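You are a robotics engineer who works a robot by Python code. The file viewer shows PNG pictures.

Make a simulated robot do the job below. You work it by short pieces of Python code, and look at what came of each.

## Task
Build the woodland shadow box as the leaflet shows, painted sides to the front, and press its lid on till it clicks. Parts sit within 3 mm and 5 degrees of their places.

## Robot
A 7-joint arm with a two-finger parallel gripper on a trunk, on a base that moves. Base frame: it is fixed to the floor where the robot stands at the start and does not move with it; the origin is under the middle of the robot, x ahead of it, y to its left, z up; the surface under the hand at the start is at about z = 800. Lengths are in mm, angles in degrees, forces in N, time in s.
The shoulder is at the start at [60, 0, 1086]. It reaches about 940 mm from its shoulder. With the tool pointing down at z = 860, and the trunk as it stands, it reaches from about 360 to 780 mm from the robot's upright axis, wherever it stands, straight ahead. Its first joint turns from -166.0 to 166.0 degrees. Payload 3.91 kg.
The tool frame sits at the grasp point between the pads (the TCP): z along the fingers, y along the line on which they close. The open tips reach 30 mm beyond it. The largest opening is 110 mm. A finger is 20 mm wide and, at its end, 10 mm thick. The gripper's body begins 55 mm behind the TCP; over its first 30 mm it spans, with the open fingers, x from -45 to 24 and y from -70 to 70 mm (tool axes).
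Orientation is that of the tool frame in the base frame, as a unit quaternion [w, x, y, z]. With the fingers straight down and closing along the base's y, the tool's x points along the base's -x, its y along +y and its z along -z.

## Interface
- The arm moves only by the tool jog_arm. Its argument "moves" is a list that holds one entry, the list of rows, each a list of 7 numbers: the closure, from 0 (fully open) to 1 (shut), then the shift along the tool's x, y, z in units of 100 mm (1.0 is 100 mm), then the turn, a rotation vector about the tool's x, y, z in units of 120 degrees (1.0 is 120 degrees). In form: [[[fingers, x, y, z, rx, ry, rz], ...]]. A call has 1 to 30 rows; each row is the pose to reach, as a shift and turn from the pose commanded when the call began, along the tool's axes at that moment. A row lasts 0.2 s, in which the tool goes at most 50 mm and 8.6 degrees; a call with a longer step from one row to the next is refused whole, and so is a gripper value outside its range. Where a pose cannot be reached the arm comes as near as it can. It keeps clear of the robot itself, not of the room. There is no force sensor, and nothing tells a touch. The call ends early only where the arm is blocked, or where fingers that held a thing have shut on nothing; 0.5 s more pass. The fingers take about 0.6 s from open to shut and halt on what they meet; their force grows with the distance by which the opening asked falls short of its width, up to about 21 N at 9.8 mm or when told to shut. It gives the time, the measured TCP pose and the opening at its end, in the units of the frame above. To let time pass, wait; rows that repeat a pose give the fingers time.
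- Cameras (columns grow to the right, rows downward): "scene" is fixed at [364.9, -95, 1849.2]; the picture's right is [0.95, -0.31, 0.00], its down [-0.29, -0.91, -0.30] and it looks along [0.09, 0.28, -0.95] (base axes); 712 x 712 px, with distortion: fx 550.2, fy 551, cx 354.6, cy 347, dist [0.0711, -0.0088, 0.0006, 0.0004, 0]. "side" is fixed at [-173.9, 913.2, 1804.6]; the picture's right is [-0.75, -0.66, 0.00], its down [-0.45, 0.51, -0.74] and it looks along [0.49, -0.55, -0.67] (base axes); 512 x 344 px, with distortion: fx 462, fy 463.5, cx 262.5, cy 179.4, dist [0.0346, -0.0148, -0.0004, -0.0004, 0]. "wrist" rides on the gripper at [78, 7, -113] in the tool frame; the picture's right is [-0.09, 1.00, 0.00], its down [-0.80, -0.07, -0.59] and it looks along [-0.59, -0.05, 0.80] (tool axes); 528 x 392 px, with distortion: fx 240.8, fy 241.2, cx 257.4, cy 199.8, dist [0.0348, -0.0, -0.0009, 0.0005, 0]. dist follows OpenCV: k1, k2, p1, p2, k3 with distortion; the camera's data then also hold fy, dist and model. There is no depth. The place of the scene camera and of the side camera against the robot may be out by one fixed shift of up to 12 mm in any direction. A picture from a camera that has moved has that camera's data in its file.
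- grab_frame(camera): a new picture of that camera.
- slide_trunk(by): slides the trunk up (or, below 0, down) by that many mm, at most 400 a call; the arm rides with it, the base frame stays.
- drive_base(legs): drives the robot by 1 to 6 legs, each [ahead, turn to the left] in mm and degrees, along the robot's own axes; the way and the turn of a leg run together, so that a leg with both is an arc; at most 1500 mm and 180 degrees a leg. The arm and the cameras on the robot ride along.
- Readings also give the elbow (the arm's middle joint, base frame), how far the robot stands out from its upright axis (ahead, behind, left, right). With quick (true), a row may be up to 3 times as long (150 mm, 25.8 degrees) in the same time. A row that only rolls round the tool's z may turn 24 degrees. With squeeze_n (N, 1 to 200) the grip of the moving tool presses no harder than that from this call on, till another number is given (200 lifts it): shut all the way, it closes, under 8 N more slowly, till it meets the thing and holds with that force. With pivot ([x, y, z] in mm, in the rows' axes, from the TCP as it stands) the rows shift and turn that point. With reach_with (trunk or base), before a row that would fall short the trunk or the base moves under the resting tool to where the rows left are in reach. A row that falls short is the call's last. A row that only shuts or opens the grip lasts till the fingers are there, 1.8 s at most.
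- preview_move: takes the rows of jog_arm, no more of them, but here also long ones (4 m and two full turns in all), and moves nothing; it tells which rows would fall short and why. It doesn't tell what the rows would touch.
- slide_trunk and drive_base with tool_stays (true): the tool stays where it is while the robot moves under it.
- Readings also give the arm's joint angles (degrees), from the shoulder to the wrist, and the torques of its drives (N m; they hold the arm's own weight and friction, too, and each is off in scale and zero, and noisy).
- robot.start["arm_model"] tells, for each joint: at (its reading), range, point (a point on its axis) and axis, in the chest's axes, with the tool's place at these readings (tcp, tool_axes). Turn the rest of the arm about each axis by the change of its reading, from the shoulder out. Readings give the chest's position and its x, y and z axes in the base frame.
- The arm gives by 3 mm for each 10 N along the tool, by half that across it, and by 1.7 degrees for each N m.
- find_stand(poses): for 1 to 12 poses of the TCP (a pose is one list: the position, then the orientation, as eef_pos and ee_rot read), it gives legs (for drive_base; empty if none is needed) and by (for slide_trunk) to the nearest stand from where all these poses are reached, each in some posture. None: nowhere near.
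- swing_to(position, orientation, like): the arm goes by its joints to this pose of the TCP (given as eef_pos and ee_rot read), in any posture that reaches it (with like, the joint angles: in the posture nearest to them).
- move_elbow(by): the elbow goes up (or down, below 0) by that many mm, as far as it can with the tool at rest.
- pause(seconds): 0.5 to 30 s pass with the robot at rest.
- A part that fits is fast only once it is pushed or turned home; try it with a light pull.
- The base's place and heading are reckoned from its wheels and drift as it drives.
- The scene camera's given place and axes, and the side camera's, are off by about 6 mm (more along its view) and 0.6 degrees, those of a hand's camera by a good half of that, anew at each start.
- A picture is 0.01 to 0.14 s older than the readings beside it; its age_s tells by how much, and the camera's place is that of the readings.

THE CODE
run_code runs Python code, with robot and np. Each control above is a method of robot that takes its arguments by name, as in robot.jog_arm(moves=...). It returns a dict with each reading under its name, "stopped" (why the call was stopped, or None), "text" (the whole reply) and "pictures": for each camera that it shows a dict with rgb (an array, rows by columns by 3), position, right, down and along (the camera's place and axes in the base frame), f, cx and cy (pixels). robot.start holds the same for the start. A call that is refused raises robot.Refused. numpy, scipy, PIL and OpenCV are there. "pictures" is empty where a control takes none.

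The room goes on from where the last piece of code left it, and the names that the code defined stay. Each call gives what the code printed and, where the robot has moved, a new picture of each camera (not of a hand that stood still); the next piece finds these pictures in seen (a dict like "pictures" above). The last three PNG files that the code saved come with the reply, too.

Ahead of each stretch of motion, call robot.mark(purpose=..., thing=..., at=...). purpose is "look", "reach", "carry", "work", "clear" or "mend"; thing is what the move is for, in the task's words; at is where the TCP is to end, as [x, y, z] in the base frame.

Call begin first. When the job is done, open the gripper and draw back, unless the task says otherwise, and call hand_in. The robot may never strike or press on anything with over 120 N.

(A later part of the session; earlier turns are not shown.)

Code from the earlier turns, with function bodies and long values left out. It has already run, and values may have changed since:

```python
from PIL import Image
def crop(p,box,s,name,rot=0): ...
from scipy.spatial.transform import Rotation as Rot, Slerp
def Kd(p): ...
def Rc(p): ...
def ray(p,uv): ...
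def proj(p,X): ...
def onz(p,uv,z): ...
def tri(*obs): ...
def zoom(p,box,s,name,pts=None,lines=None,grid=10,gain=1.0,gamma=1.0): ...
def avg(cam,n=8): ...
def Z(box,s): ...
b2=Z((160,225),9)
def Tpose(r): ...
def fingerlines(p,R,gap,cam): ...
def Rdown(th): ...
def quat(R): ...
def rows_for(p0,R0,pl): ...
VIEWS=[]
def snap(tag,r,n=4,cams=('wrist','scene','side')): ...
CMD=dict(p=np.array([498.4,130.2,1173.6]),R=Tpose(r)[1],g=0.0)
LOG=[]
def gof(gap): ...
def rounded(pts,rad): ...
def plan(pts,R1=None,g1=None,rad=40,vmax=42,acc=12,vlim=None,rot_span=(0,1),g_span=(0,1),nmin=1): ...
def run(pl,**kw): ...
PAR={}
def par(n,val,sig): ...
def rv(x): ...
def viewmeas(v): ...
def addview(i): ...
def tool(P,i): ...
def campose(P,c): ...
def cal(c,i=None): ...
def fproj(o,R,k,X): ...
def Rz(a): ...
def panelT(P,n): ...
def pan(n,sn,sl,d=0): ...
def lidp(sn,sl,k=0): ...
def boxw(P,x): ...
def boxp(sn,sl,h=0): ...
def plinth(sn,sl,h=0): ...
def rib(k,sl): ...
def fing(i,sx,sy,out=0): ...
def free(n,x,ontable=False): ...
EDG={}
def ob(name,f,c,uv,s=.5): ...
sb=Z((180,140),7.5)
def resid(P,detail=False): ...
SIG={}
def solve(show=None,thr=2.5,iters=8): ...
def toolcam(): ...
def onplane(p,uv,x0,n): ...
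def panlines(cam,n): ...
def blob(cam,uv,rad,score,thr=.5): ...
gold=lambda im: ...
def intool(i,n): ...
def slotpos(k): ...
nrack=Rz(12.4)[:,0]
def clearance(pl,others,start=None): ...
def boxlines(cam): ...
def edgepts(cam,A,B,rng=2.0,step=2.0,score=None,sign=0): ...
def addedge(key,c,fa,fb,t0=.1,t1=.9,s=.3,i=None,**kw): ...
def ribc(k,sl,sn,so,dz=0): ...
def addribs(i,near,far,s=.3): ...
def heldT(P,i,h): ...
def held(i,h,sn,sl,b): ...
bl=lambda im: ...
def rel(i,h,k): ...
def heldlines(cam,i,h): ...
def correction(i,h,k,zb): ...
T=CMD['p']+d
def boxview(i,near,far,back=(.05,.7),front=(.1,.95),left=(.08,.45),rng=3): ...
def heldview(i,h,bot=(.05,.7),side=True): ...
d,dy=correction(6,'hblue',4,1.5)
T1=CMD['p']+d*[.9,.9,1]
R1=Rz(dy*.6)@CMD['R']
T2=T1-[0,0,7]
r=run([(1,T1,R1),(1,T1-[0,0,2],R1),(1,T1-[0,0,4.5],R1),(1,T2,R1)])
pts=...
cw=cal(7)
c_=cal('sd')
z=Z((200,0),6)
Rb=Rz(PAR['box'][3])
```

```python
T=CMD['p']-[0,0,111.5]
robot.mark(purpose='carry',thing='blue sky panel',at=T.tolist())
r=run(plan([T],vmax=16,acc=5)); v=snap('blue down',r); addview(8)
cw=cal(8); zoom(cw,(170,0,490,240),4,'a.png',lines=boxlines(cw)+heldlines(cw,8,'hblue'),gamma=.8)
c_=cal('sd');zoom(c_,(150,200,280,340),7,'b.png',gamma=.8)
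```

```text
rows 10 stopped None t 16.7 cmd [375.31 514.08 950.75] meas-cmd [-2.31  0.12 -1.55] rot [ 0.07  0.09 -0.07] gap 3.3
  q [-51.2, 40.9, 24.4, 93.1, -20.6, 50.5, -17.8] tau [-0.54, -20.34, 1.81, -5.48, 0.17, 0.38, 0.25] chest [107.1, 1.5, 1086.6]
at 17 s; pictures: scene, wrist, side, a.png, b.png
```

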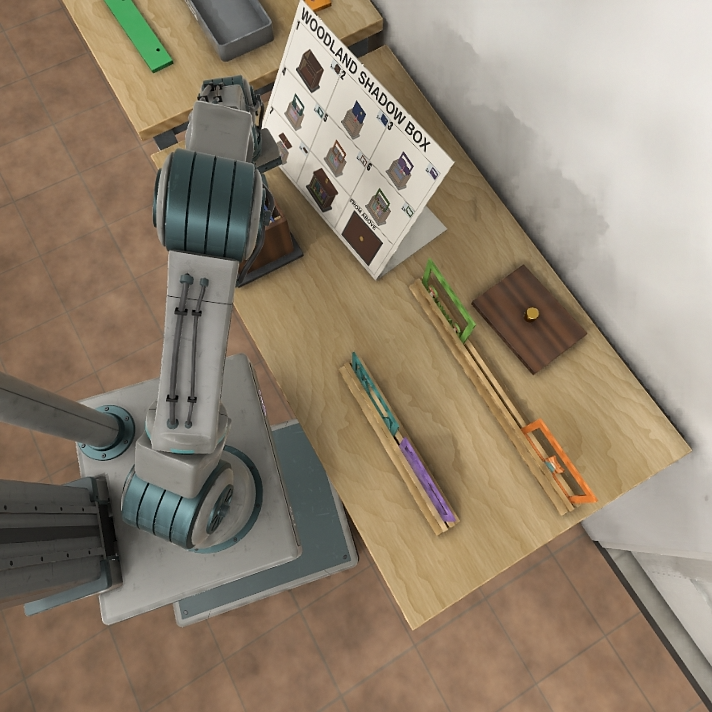

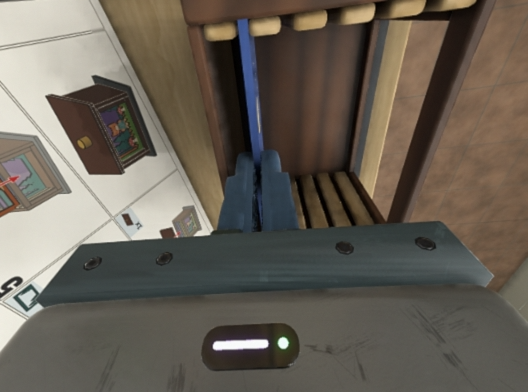

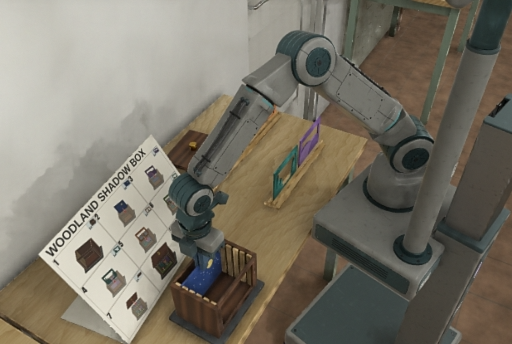

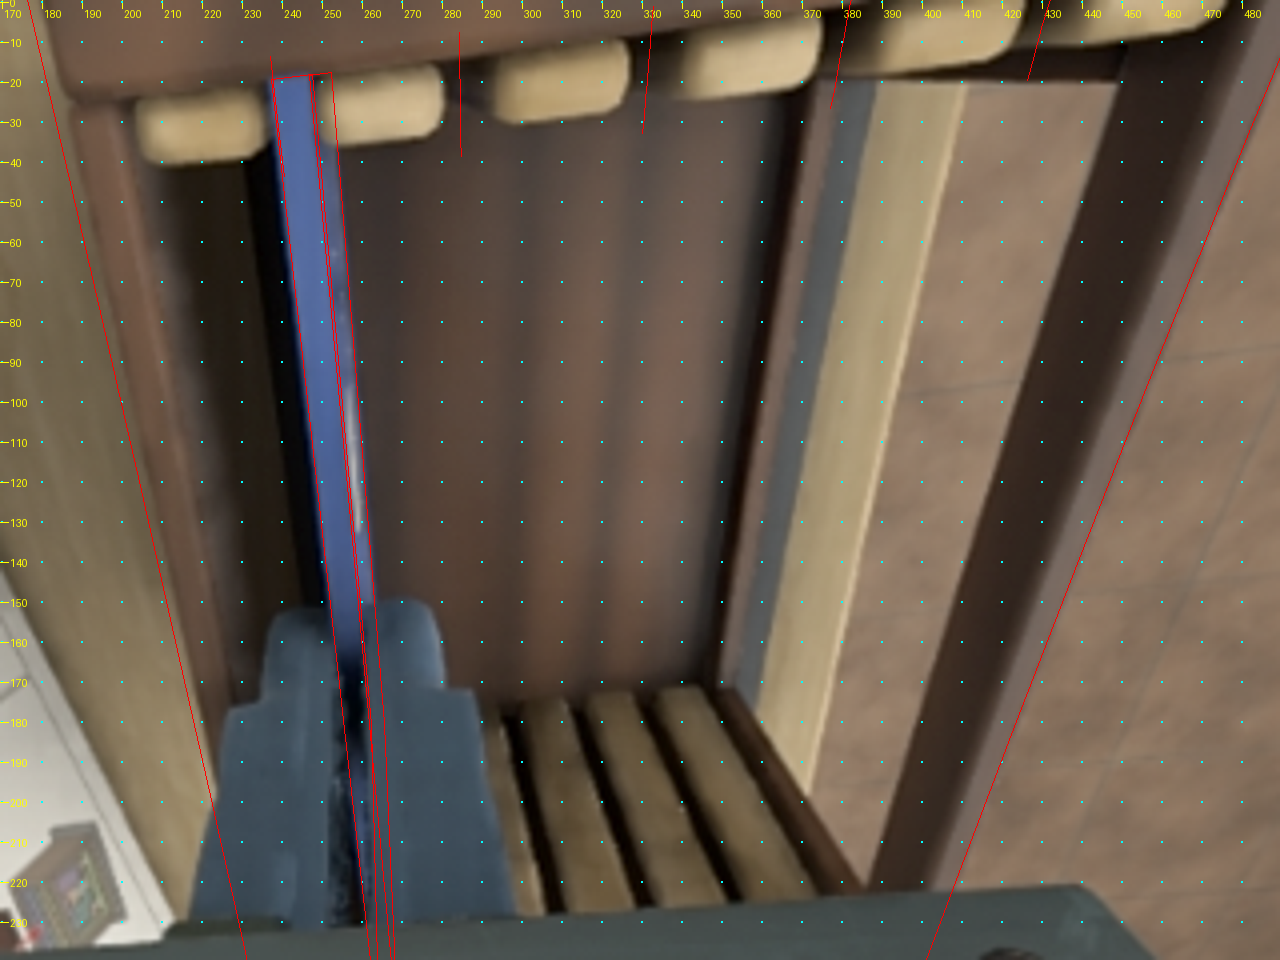

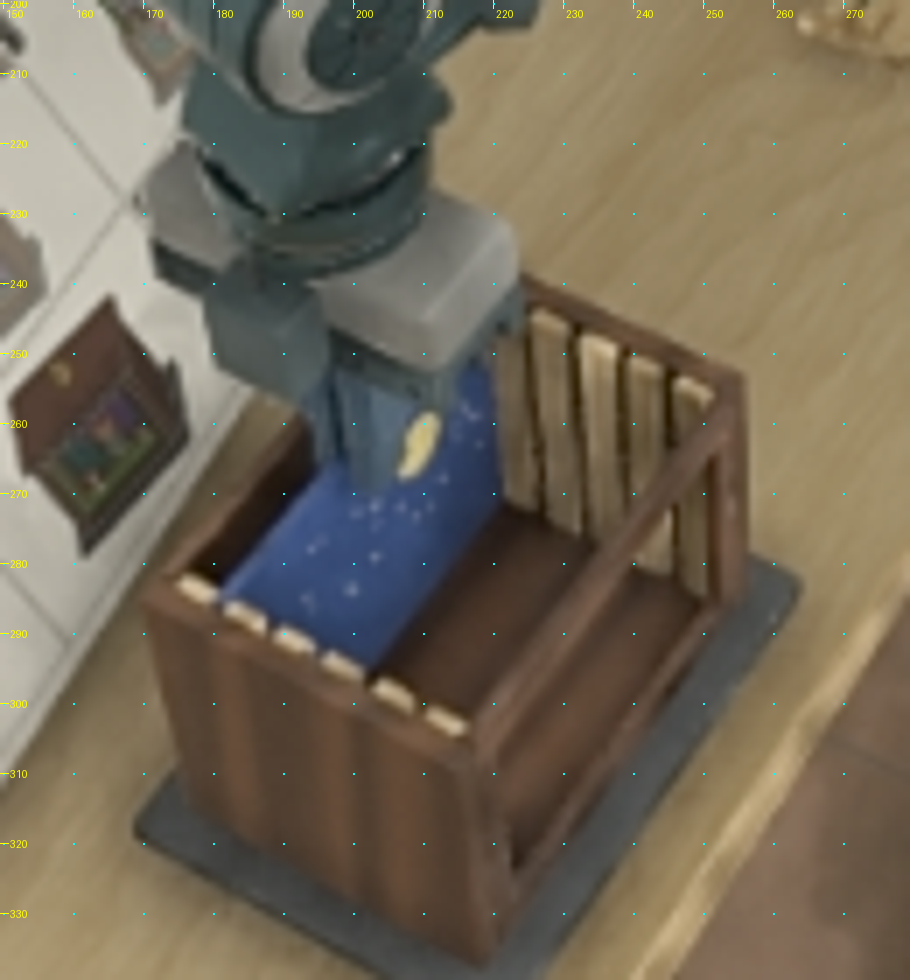

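```python
robot.mark(purpose='clear',thing='blue sky panel',at=CMD['p'].tolist())
r=run([(gof(10),CMD['p'],CMD['R'])]); v=snap('blue released',r); addview(9)
def closeview(i,near=(2,3,4),guess=None):
    for it in range(3):
        pts=[]
        for k in near:
            for sn in (-1,1): pts+=addedge(('ribs',k,-1,sn),i,ribc(k,-1,sn,-1),ribc(k,-1,sn,1),.3,.7,s=.7,step=.7,rng=5 if it==0 else 2.5,score=lambda im:im[...,0])
            pts+=addedge(('ribe',k,-1,-1),i,ribc(k,-1,-1,-1),ribc(k,-1,1,-1),.25,.75,s=.6,step=1,rng=4)
        pts+=addedge('boxfront',i,boxp(-1,-1),boxp(-1,1),.15,.65,rng=5 if it==0 else 2,s=.5)
        solve(['v%d'%i],iters=4)
closeview(8); closeview(9)
rel(8,'hblue',4); rel(9,'hblue',4); print(PAR['box'],PAR['bdim'],PAR['rdim'])
ims=[]
for i in (8,9):
    cw=cal(i); zoom(cw,(180,0,330,200),4.5,'a.png',lines=boxlines(cw),gamma=.8); ims.append(np.array(Image.open('a.png')))
Image.fromarray(np.hstack(ims)).save('a.png')
```

```text
rows 1 stopped None t 17.3 cmd [375.31 514.08 950.75] meas-cmd [-2.61 -0.38 -0.85] rot [-0.   -0.   -0.07] gap 10.2
  q [-51.2, 40.9, 24.4, 93.2, -20.6, 50.4, -17.8] tau [0.21, -21.77, 1.83, -7.11, 0.07, -0.12, 0.11] chest [107.0, 1.3, 1086.5]
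rms 0.5021922729551387
v8 [ 0.63 -0.01  0.37 -0.02  0.01  0.02] +- [0.32 0.3  0.38 0.1  0.1  0.09]
rms 0.5017685409858245
v8 [ 0.63 -0.02  0.35 -0.02  0.    0.02] +- [0.32 0.3  0.39 0.1  0.1  0.09]
rms 0.5017160705833165
v8 [ 0.63 -0.02  0.35 -0.02  0.    0.02] +- [0.32 0.3  0.39 0.1  0.1  0.09]
rms 0.49566188927805777
v9 [ 0.11 -0.51 -0.14 -0.01 -0.02 -0.02] +- [0.29 0.26 0.37 0.1  0.1  0.09]
rms 0.49577081083341334
v9 [ 0.1  -0.51 -0.15 -0.01 -0.02 -0.02] +- [0.29 0.26 0.37 0.1  0.1  0.09]
rms 0.4957469787944897
v9 [ 0.1  -0.51 -0.15 -0.01 -0.02 -0.02] +- [0.29 0.26 0.37 0.1  0.1  0.09]
  end -1 bottom [  -1.06  -75.89 -116.79]
  end -1 top    [ -0.82 -76.1   -0.68]
  end 1 bottom [  -0.62   74.53 -116.52]
  end 1 top    [-0.37 74.32 -0.4 ]
  end -1 bottom [  -1.46  -76.71 -117.35]
  end -1 top    [ -1.3  -76.85  -1.23]
  end 1 bottom [  -1.     73.71 -117.16]
  end 1 top    [-0.85 73.57 -1.05]
[336.84 508.04 936.36  11.45] [121.45 170.29 123.6   18.99  72.72   1.5   13.95  10.25] [13.3   5.24]
at 17 s; pictures: scene, wrist, side, a.png
```

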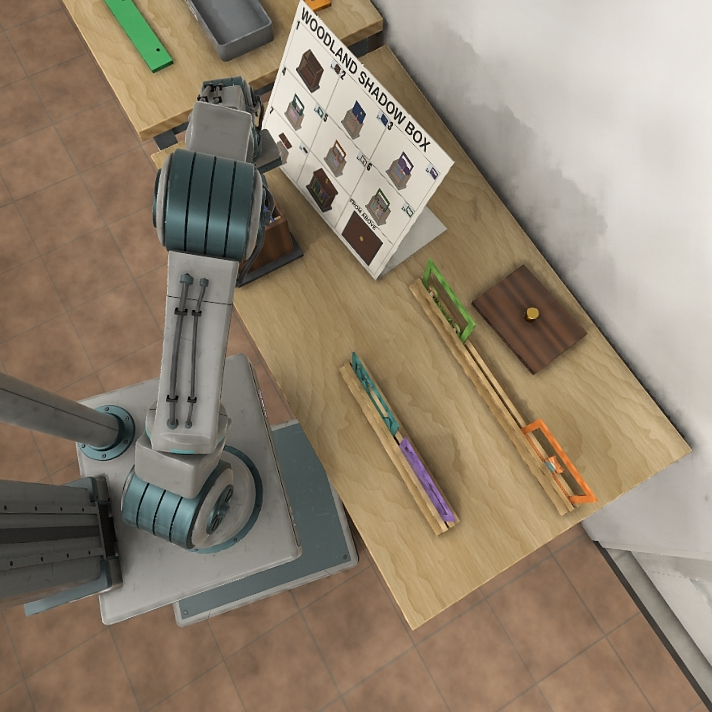

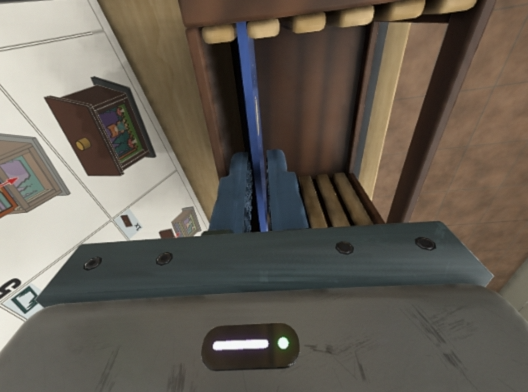

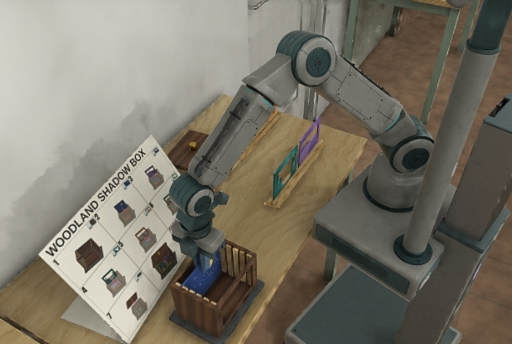

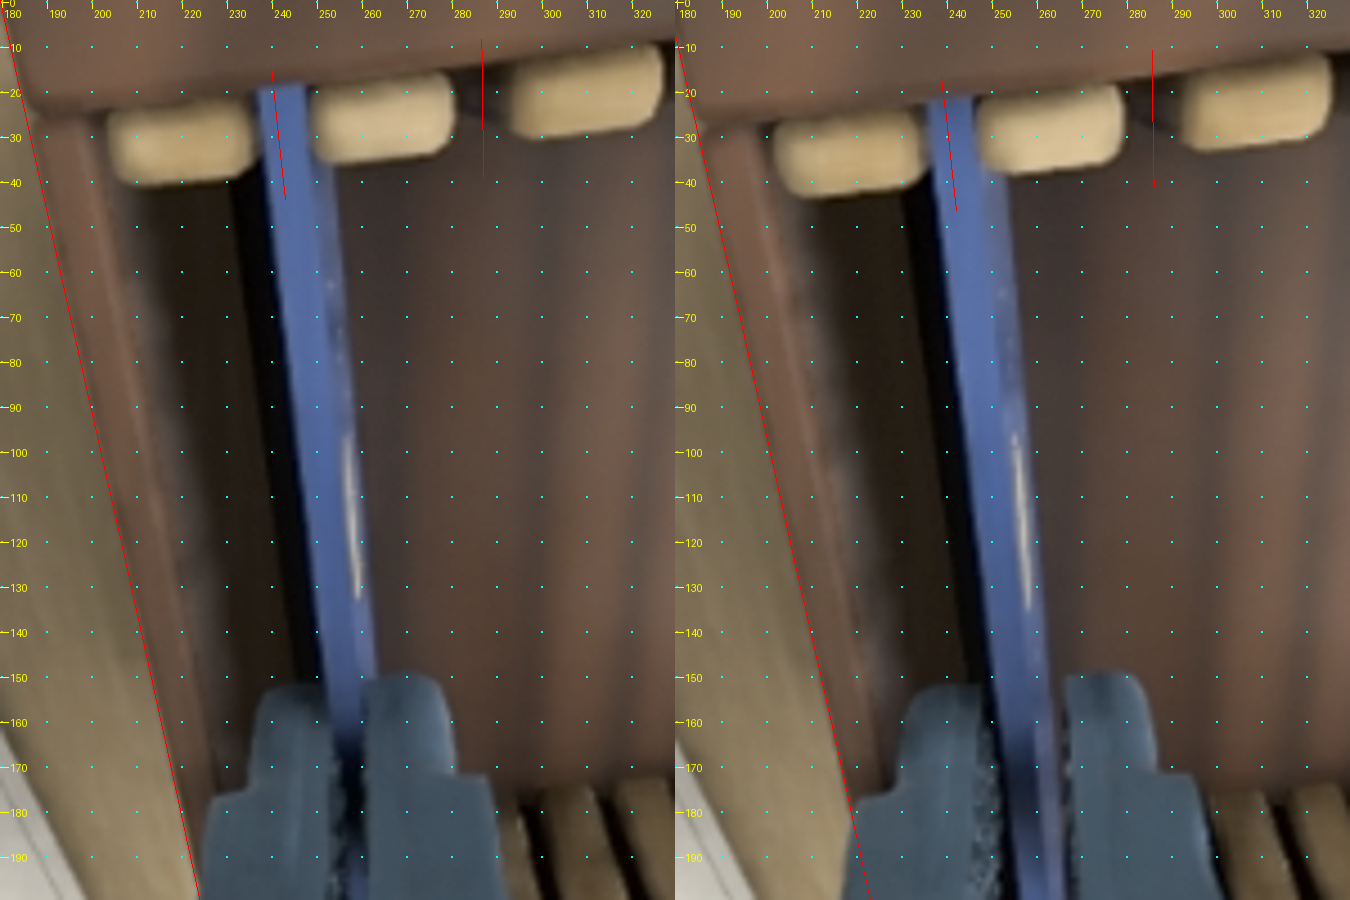

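```python
for n in ['purple','teal','orange','green']: print(n,PAR[n],SIG[n][:3])
def reach_panel(n,thing,bias,yaw=12.4,via=None):
    o,_=panelT(PAR,n); G=o+[0,0,14.5]-bias; c0=CMD['p'].copy()
    up=c0+[-.3,-.3,62]; dn=G+[0,0,72]
    pl=plan([up]+([via] if via is not None else [])+[dn,G],Rdown(180+yaw),gof(24),rad=[(32,70)]+([100] if via is not None else [])+[(70,42)],g_span=(.12,.4),rot_span=(.15,.8),vlim=lambda s,p:18 if (s<22 or np.linalg.norm(p-G)<30) else 99,acc=10)
    print(len(pl),robot.preview_move(moves=rows_for(CMD['p'],CMD['R'],pl))['text'])
    robot.mark(purpose='reach',thing=thing,at=G.tolist())
    r=run(pl); snap('at '+n,r); i=len(VIEWS)-1; addview(i)
    cw=cal(i); zoom(cw,(170,0,350,240),5,'a.png',lines=panlines(cw,n)); print(i,intool(i,n)); return i
i=reach_panel('purple','purple hills panel',np.array([-.5,-1.3,-.3]),12.5)
```

```text
purple [508.14 -77.61  12.46  -0.07   0.08   0.01] [0.59 0.55 0.24]
teal [471.08  88.32  12.63   0.17  -0.07   0.  ] [0.46 0.47 0.23]
orange [ 731.44 -114.64   12.5     0.04   -0.01   -0.  ] [0.88 0.81 0.45]
green [657.76 216.82  12.5   -0.1    0.01  -0.  ] [0.6  0.6  0.39]
22 every row is in reach
rows 22 stopped None t 22.1 cmd [508.64 -76.31 938.25] meas-cmd [-1.74 -1.39 -0.85] rot [ 0.22  0.27 -0.16] gap 24.0
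  q [17.6, 18.2, 5.0, 134.3, -3.1, 27.8, -112.3] tau [-0.55, -13.62, -0.46, -4.94, -0.07, -0.22, 0.16] chest [107.1, 1.0, 1086.5]
10 (array([-0.45, -1.29, 14.56]), array([ 0.28,  0.25, -0.18]))
at 22 s; pictures: scene, wrist, side, a.png
```

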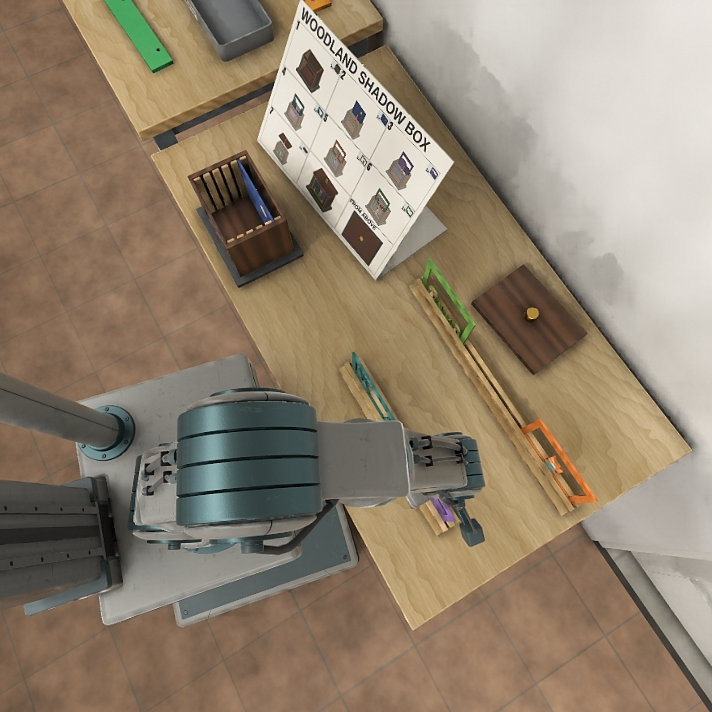

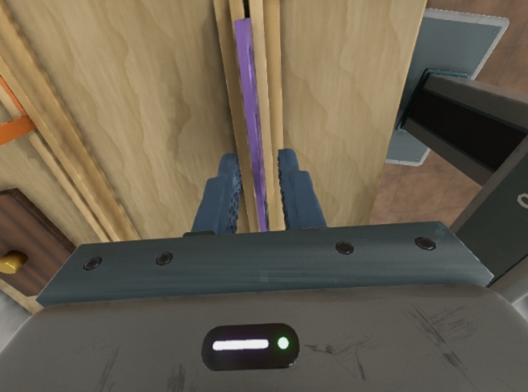

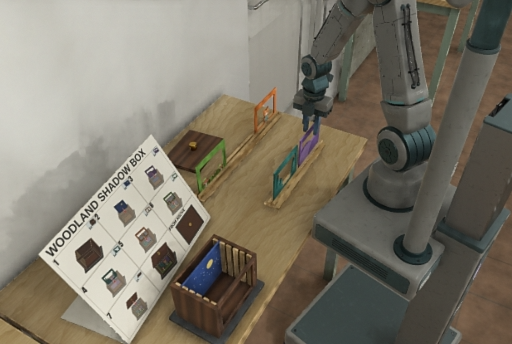

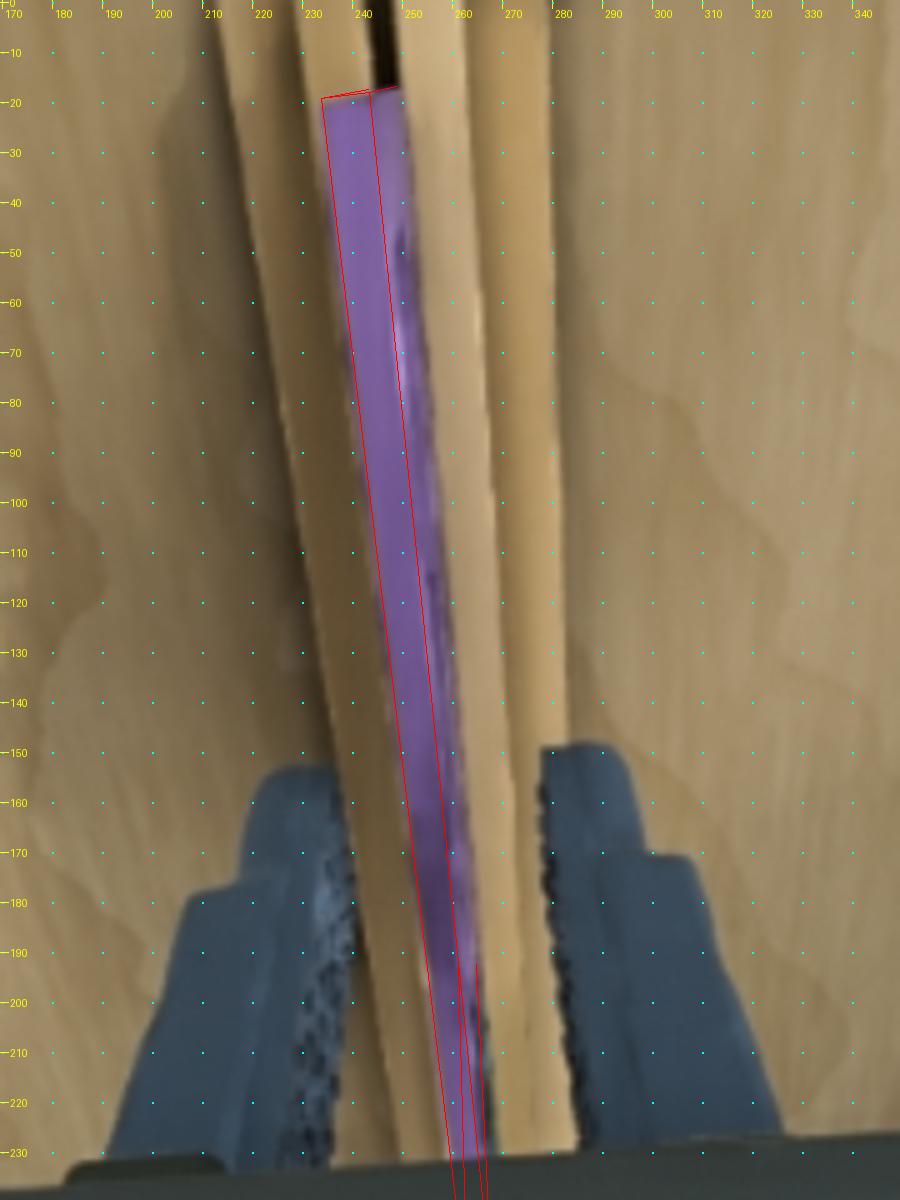

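```python
REF=dict(p=LOG[5][0]['p'].copy(),R=LOG[5][0]['R'].copy()); print(REF['p'])
nb,lb=Rz(11.45)[:,0],Rz(11.45)[:,1]
def grip(n,thing,shift):
    T=CMD['p']+CMD['R']@np.array(shift,float)
    robot.mark(purpose='reach',thing=thing,at=T.tolist())
    r=run([(1.0,T,CMD['R'])]); assert 2<r['finger_gap']<5; return r
def carry_panel(n,thing,k,side,others,off=(0,0),dl=0):
    T=REF['p']+nb*((k-4)*19+off[0])+lb*off[1]; T[2]=1075; c0=CMD['p'].copy()
    pl=plan([c0+[0,0,75],c0+side*nrack+dl*lb+[0,0,158],T+[0,0,19],T],REF['R'],rad=[(40,45),(45,80),(70,16)],rot_span=(.3,.8),vlim=lambda s,p:14 if s<25 else (10 if np.linalg.norm(p-T)<15 else 99),acc=10)
    cl=clearance(pl,others); print(len(pl),cl,robot.preview_move(moves=rows_for(CMD['p'],CMD['R'],pl))['text'])
    assert all(cl[o]>12 for o in others)
    robot.mark(purpose='carry',thing=thing,at=T.tolist())
    r=run(pl); snap(n+' over box',r); i=len(VIEWS)-1; addview(i); return i
def measure_hover(i,n,k,bot=(.05,.7)):
    h='h'+n
    if h not in PAR: par(h,[-.5,-.08,14.5,0,0,0],[1.5,.1,.7,.15,.35,.2])
    far=[j for j in range(6) if abs(j-.5-k)>2]
    for it in range(2):
        pts=[]
        pts+=addedge('boxfront',i,boxp(-1,-1),boxp(-1,1),.1,.95 if k>0 else .7,rng=3)
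        if k>=2: pts+=addedge('boxleft',i,boxp(-1,1),boxp(1,1),.05,(19*k+22-30)/121,rng=3)
        if k<=2: pts+=addedge('boxleft2',i,boxp(-1,1),boxp(1,1),(19*k+22+30)/121,.95,rng=3)
        pts+=addribs(i,[j for j in range(6)],far)
        for key in [('ribs',k,-1,1),('ribs',k+1,-1,-1),('ribe',k+1,-1,1),('ribe',k+1,-1,-1)]: EDG.pop((key,i,None),None)
        pts+=heldview(i,h,bot=bot)
        solve(['box',h,'v%d'%i] if it else ['v%d'%i],iters=5)
    rel(i,h,k)
    cw=cal(i); x0=int(200-(4-k)*22); zoom(cw,(x0,0,x0+190,195),6,'a.png',lines=boxlines(cw)+heldlines(cw,i,h),pts=pts[::2],gamma=.8)
    c_=cal('sd');zoom(c_,(150,180,280,330),7,'b.png',gamma=.8,lines=heldlines(c_,i,h))
grip('purple','purple hills panel',[0,-1.2,0])
i=carry_panel('purple','purple hills panel',3,30,['teal','green','orange'])
measure_hover(i,'purple',3)
```

```text
[ 375.31  514.08 1062.25]
rows 1 stopped None t 22.9 cmd [509.81 -76.05 938.25] meas-cmd [-2.31 -0.85 -0.35] rot [ 0.14  0.18 -0.16] gap 3.2
  q [14.8, 18.1, 2.2, 134.0, -1.3, 28.0, -113.9] tau [0.19, -12.87, -0.12, -5.52, 0.05, -0.27, 0.1] chest [106.8, 1.0, 1085.7]
24 {'teal': 18.9, 'green': 186.6, 'orange': 182.9, 'box': 7.6} every row is in reach
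rows 24 stopped None t 28.1 cmd [ 356.69  510.31 1075.  ] meas-cmd [-1.59 -0.01 -1.9 ] rot [-0.16 -0.02  0.09] gap 3.2
  q [-46.1, 32.0, 34.2, 88.4, -19.2, 65.5, -17.1] tau [0.38, -19.41, 2.19, -7.5, -0.05, -0.21, 0.13] chest [106.7, 1.0, 1085.7]
rms 0.517558844590549
v11 [-0.11  0.04  0.07  0.01  0.04 -0.03] +- [0.29 0.28 0.34 0.09 0.09 0.07]
  out ('ht', 'sd', 11) [ 1.68 -2.57]
rms 0.5226896918569853
box [336.91 508.04 936.25  11.46] +- [0.28 0.37 0.87 0.08]
hpurple [-0.5  -0.06 14.44 -0.06  0.01  0.02] +- [0.33 0.09 0.61 0.11 0.27 0.12]
v11 [-0.13  0.03  0.09  0.    0.04 -0.04] +- [0.29 0.28 0.34 0.09 0.09 0.07]
  out ('ht', 'sd', 11) [ 1.67 -2.79]
  end -1 bottom [ -0.55 -76.53   6.49]
  end -1 top    [ -0.24 -76.36 122.66]
  end 1 bottom [-0.26 73.9   6.26]
  end 1 top    [  0.05  74.07 122.43]
at 28 s; pictures: scene, wrist, side, a.png, b.png
```

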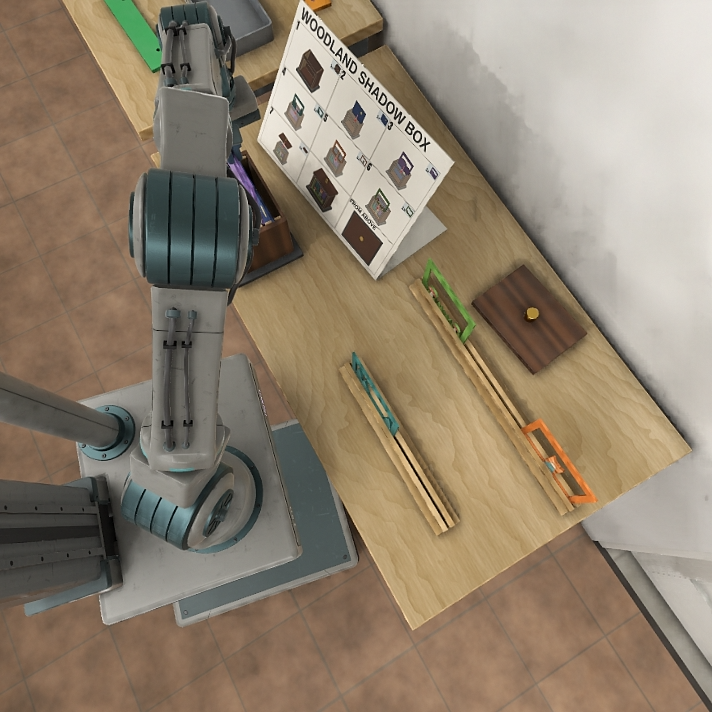

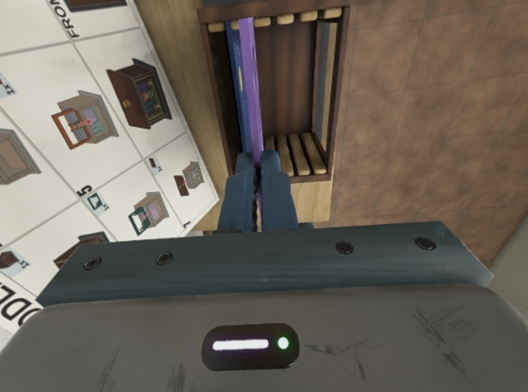

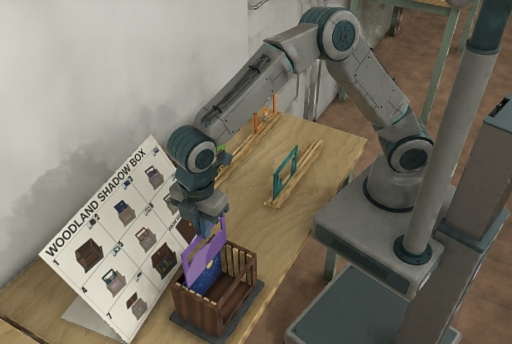

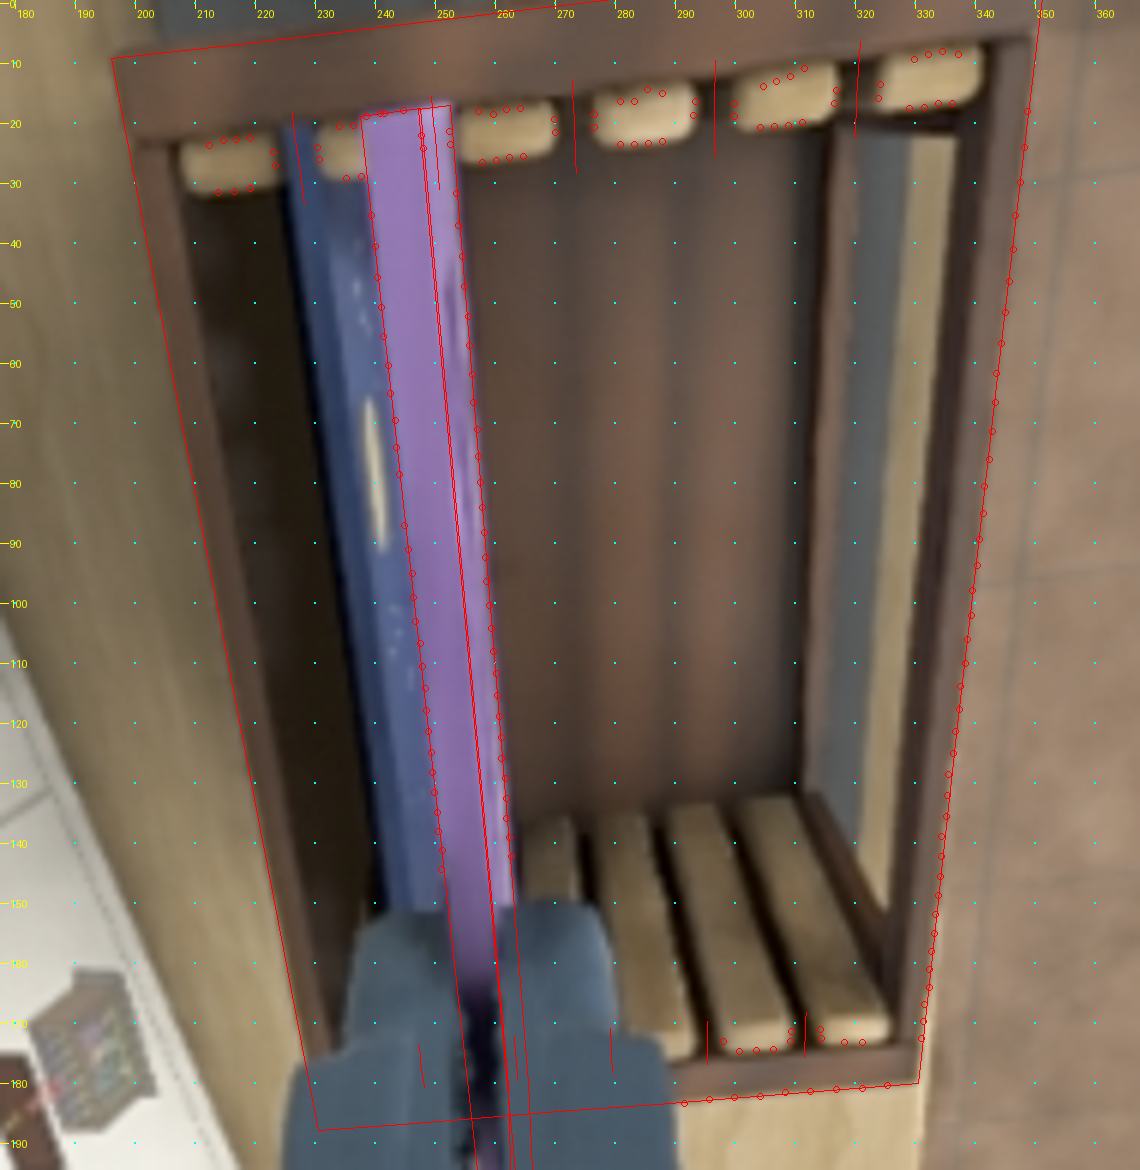

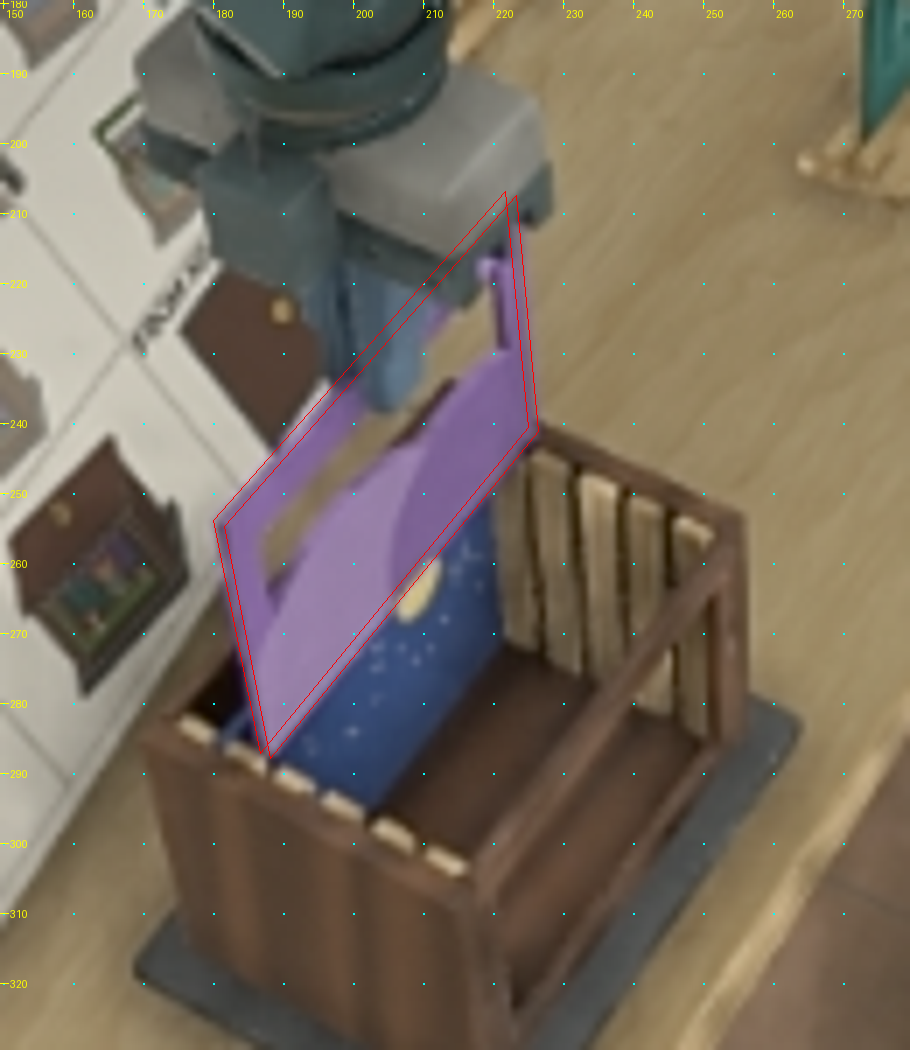

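```python
EDG.pop(('ht','sd',11),None)
def insert(i,n,thing,k,drift=(1.1,1.3)):
    h='h'+n; d,dy=correction(i,h,k,2.5); print('corr',d,dy)
    tau0=np.array(VIEWS[i]['r']['joint torques'])
    T1=CMD['p']+d+.1*nb+.1*lb; R1=Rz(dy*.6)@CMD['R']; T2=T1-[0,0,9]
    T3=T1-[0,0,2.5+117.0]+drift[0]*nb+drift[1]*lb
    robot.mark(purpose='carry',thing=thing,at=T3.tolist())
    r=run([(1,T1,R1),(1,T1-[0,0,2],R1),(1,T1-[0,0,5],R1),(1,T2,R1)]); snap(n+' in mouth',r,n=2); j=len(VIEWS)-1; addview(j)
    dt=np.array(r['joint torques'])-tau0; dz=(VIEWS[j]['pm']-CMD['p'])[2]-(tool(PAR,i)[0]-LOG[-2][0]['p'])[2]
    print('dtau',dt,'dz',dz)
    if abs(dt[3])>1.0 or abs(dt[5])>.5 or dz>1.5:
        print('NOT FREE'); cw=cal(j); x0=int(200-(4-k)*22); zoom(cw,(x0,0,x0+190,195),6,'a.png',lines=boxlines(cw)+heldlines(cw,j,h),gamma=.8); return j
    r=run(plan([T3],vmax=18,acc=5)); snap(n+' down',r); j=len(VIEWS)-1; addview(j); rel(j,h,k)
    cw=cal(j); x0=max(0,170-(4-k)*42); zoom(cw,(x0,0,x0+320,240),4,'a.png',lines=heldlines(cw,j,h)[:1],gamma=.8)
    zoom(cal('sd'),(150,200,280,340),7,'b.png',gamma=.8); return j
j=insert(11,'purple','purple hills panel',3)
```

```text
corr [ 0.13  1.37 -3.88] 0.11085639406496876
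rows 4 stopped None t 29.4 cmd [ 356.9   511.8  1062.12] meas-cmd [ 0.3   0.1  -1.32] rot [-0.   -0.    0.02] gap 3.2
  q [-46.3, 33.1, 33.8, 88.9, -19.7, 64.1, -16.9] tau [-0.26, -19.17, 2.05, -7.88, -0.07, -0.16, 0.11] chest [106.7, 0.9, 1085.7]
dtau [-0.64  0.24 -0.14 -0.38 -0.02  0.05 -0.02] dz 0.8315272398115212
rows 9 stopped None t 31.6 cmd [357.72 513.3  951.62] meas-cmd [-2.22 -1.7  -1.32] rot [-0.18  0.15  0.02] gap 3.2
  q [-48.9, 41.2, 29.7, 94.7, -24.8, 50.9, -13.1] tau [0.72, -19.66, 1.38, -7.71, -0.58, -0.66, 0.17] chest [106.4, 0.7, 1085.8]
  end -1 bottom [  -0.33  -74.64 -116.16]
  end -1 top    [  0.21 -74.51   0.01]
  end 1 bottom [  -0.19   75.79 -116.32]
  end 1 top    [ 0.34 75.92 -0.15]
at 32 s; pictures: scene, wrist, side, a.png, b.png
```

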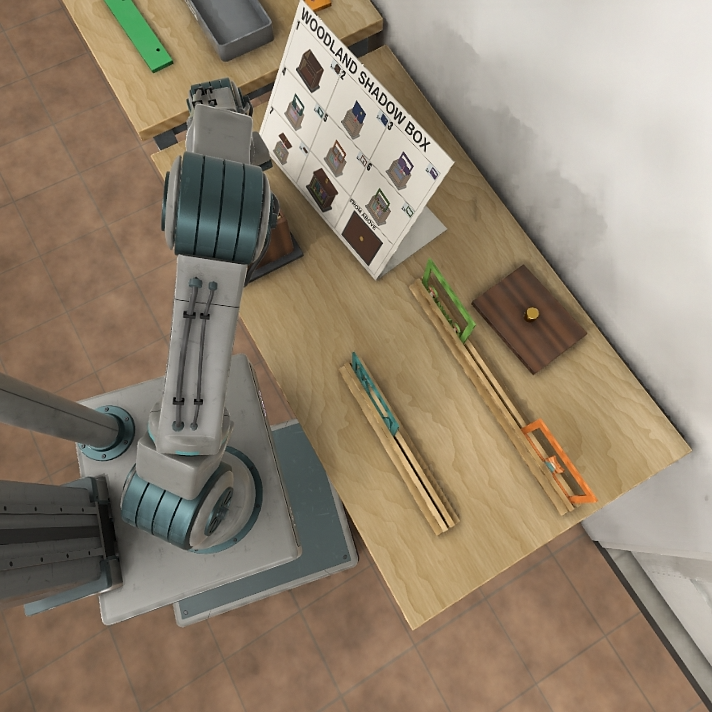

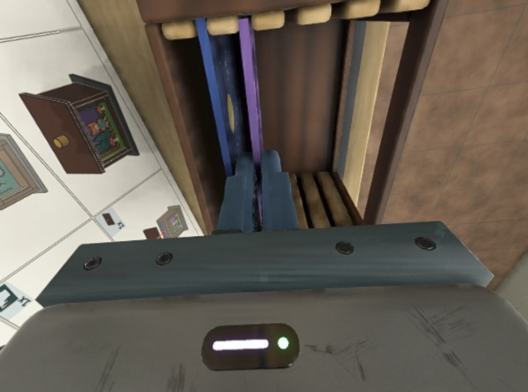

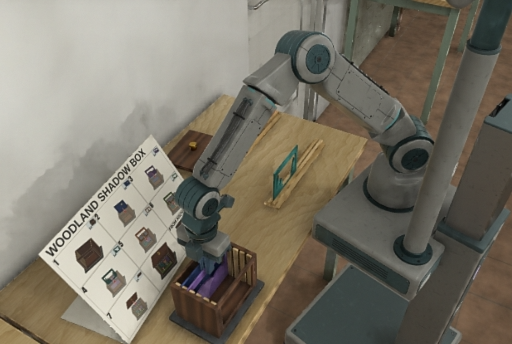

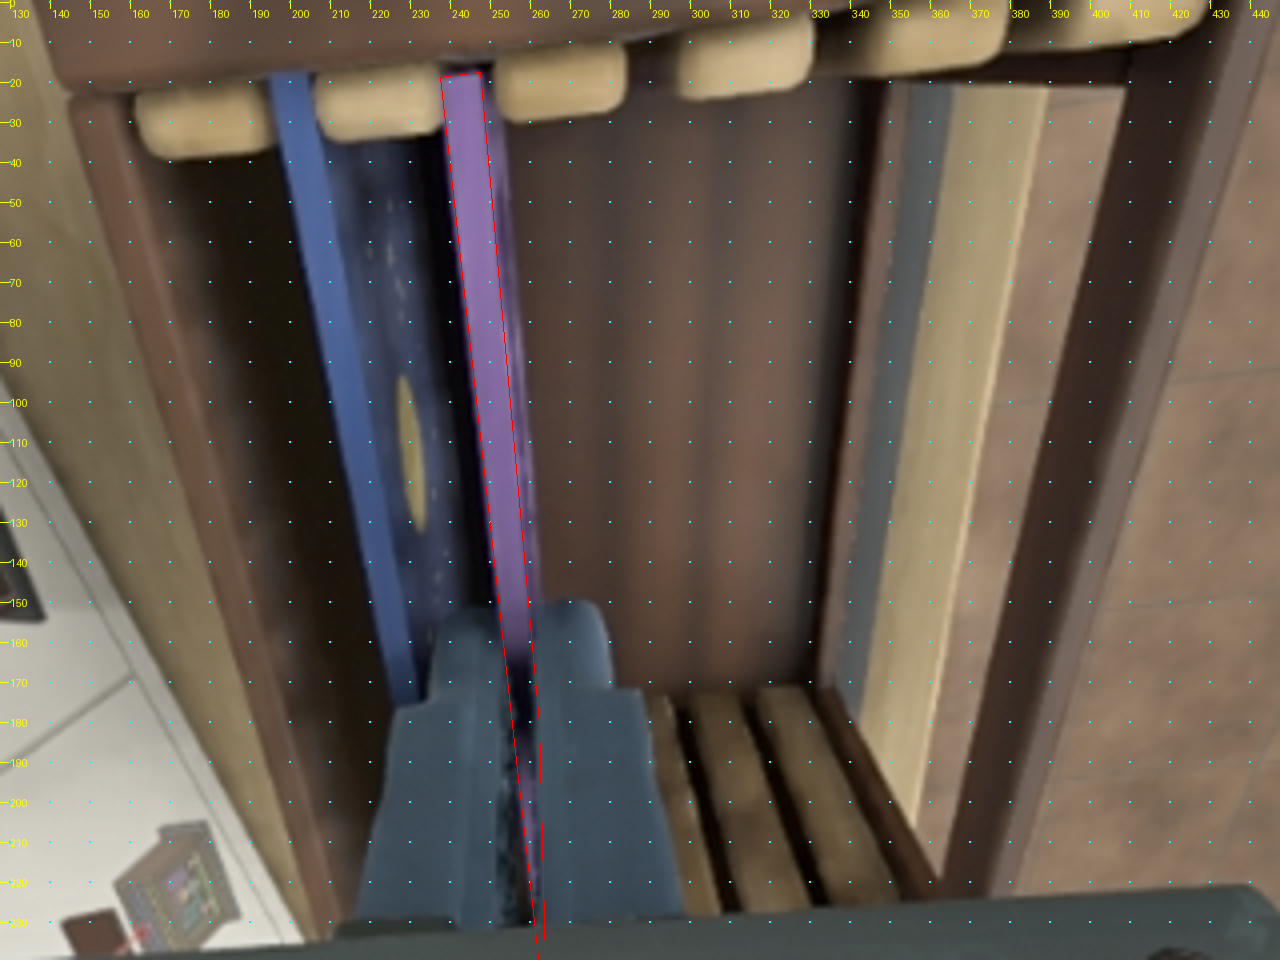

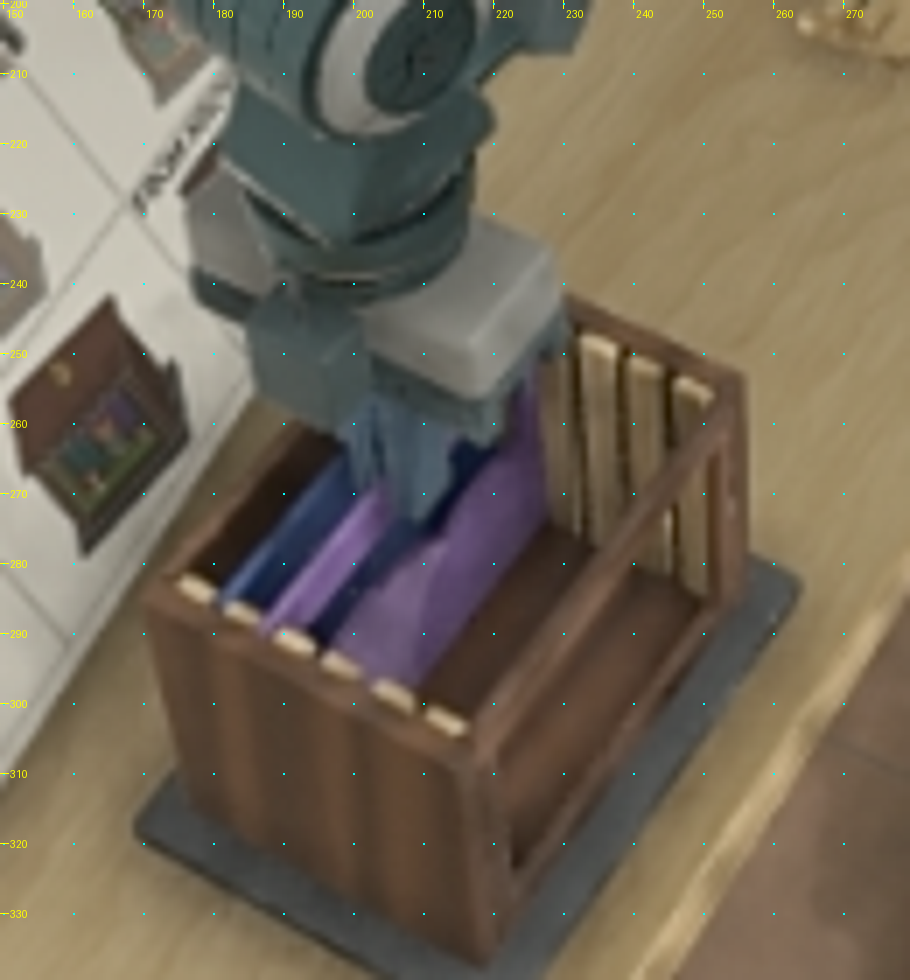

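```python
def release(thing,gap=9.5):
    robot.mark(purpose='clear',thing=thing,at=CMD['p'].tolist())
    return run([(gof(gap),CMD['p'],CMD['R'])])
r=release('purple hills panel'); snap('purple released',r,n=2); addview(len(VIEWS)-1)
i=reach_panel('teal','teal trees panel',np.array([-1.7,-1.5,-.6]),12.5)
```

```text
rows 1 stopped None t 32.1 cmd [357.72 513.3  951.62] meas-cmd [ 0.18  0.1  -1.22] rot [-0.18  0.15  0.02] gap 10.2
  q [-48.9, 41.3, 29.7, 94.5, -24.8, 51.0, -13.2] tau [-0.37, -20.68, 2.34, -7.19, -0.13, -0.17, 0.1] chest [106.7, 1.0, 1085.7]
18 every row is in reach
rows 18 stopped None t 36.2 cmd [472.8   89.85 938.28] meas-cmd [-0.7  -0.05  0.72] rot [-0.11  0.23  0.16] gap 24.9
  q [3.6, 15.8, 22.0, 139.7, -13.5, 26.5, -72.8] tau [-0.67, -11.28, -0.13, -4.44, -0.12, -0.25, 0.18] chest [106.7, 0.9, 1085.8]
15 (array([ 1.43,  0.81, 16.13]), array([ 0.25, -0.01, -0.  ]))
at 36 s; pictures: scene, wrist, side, a.png
```

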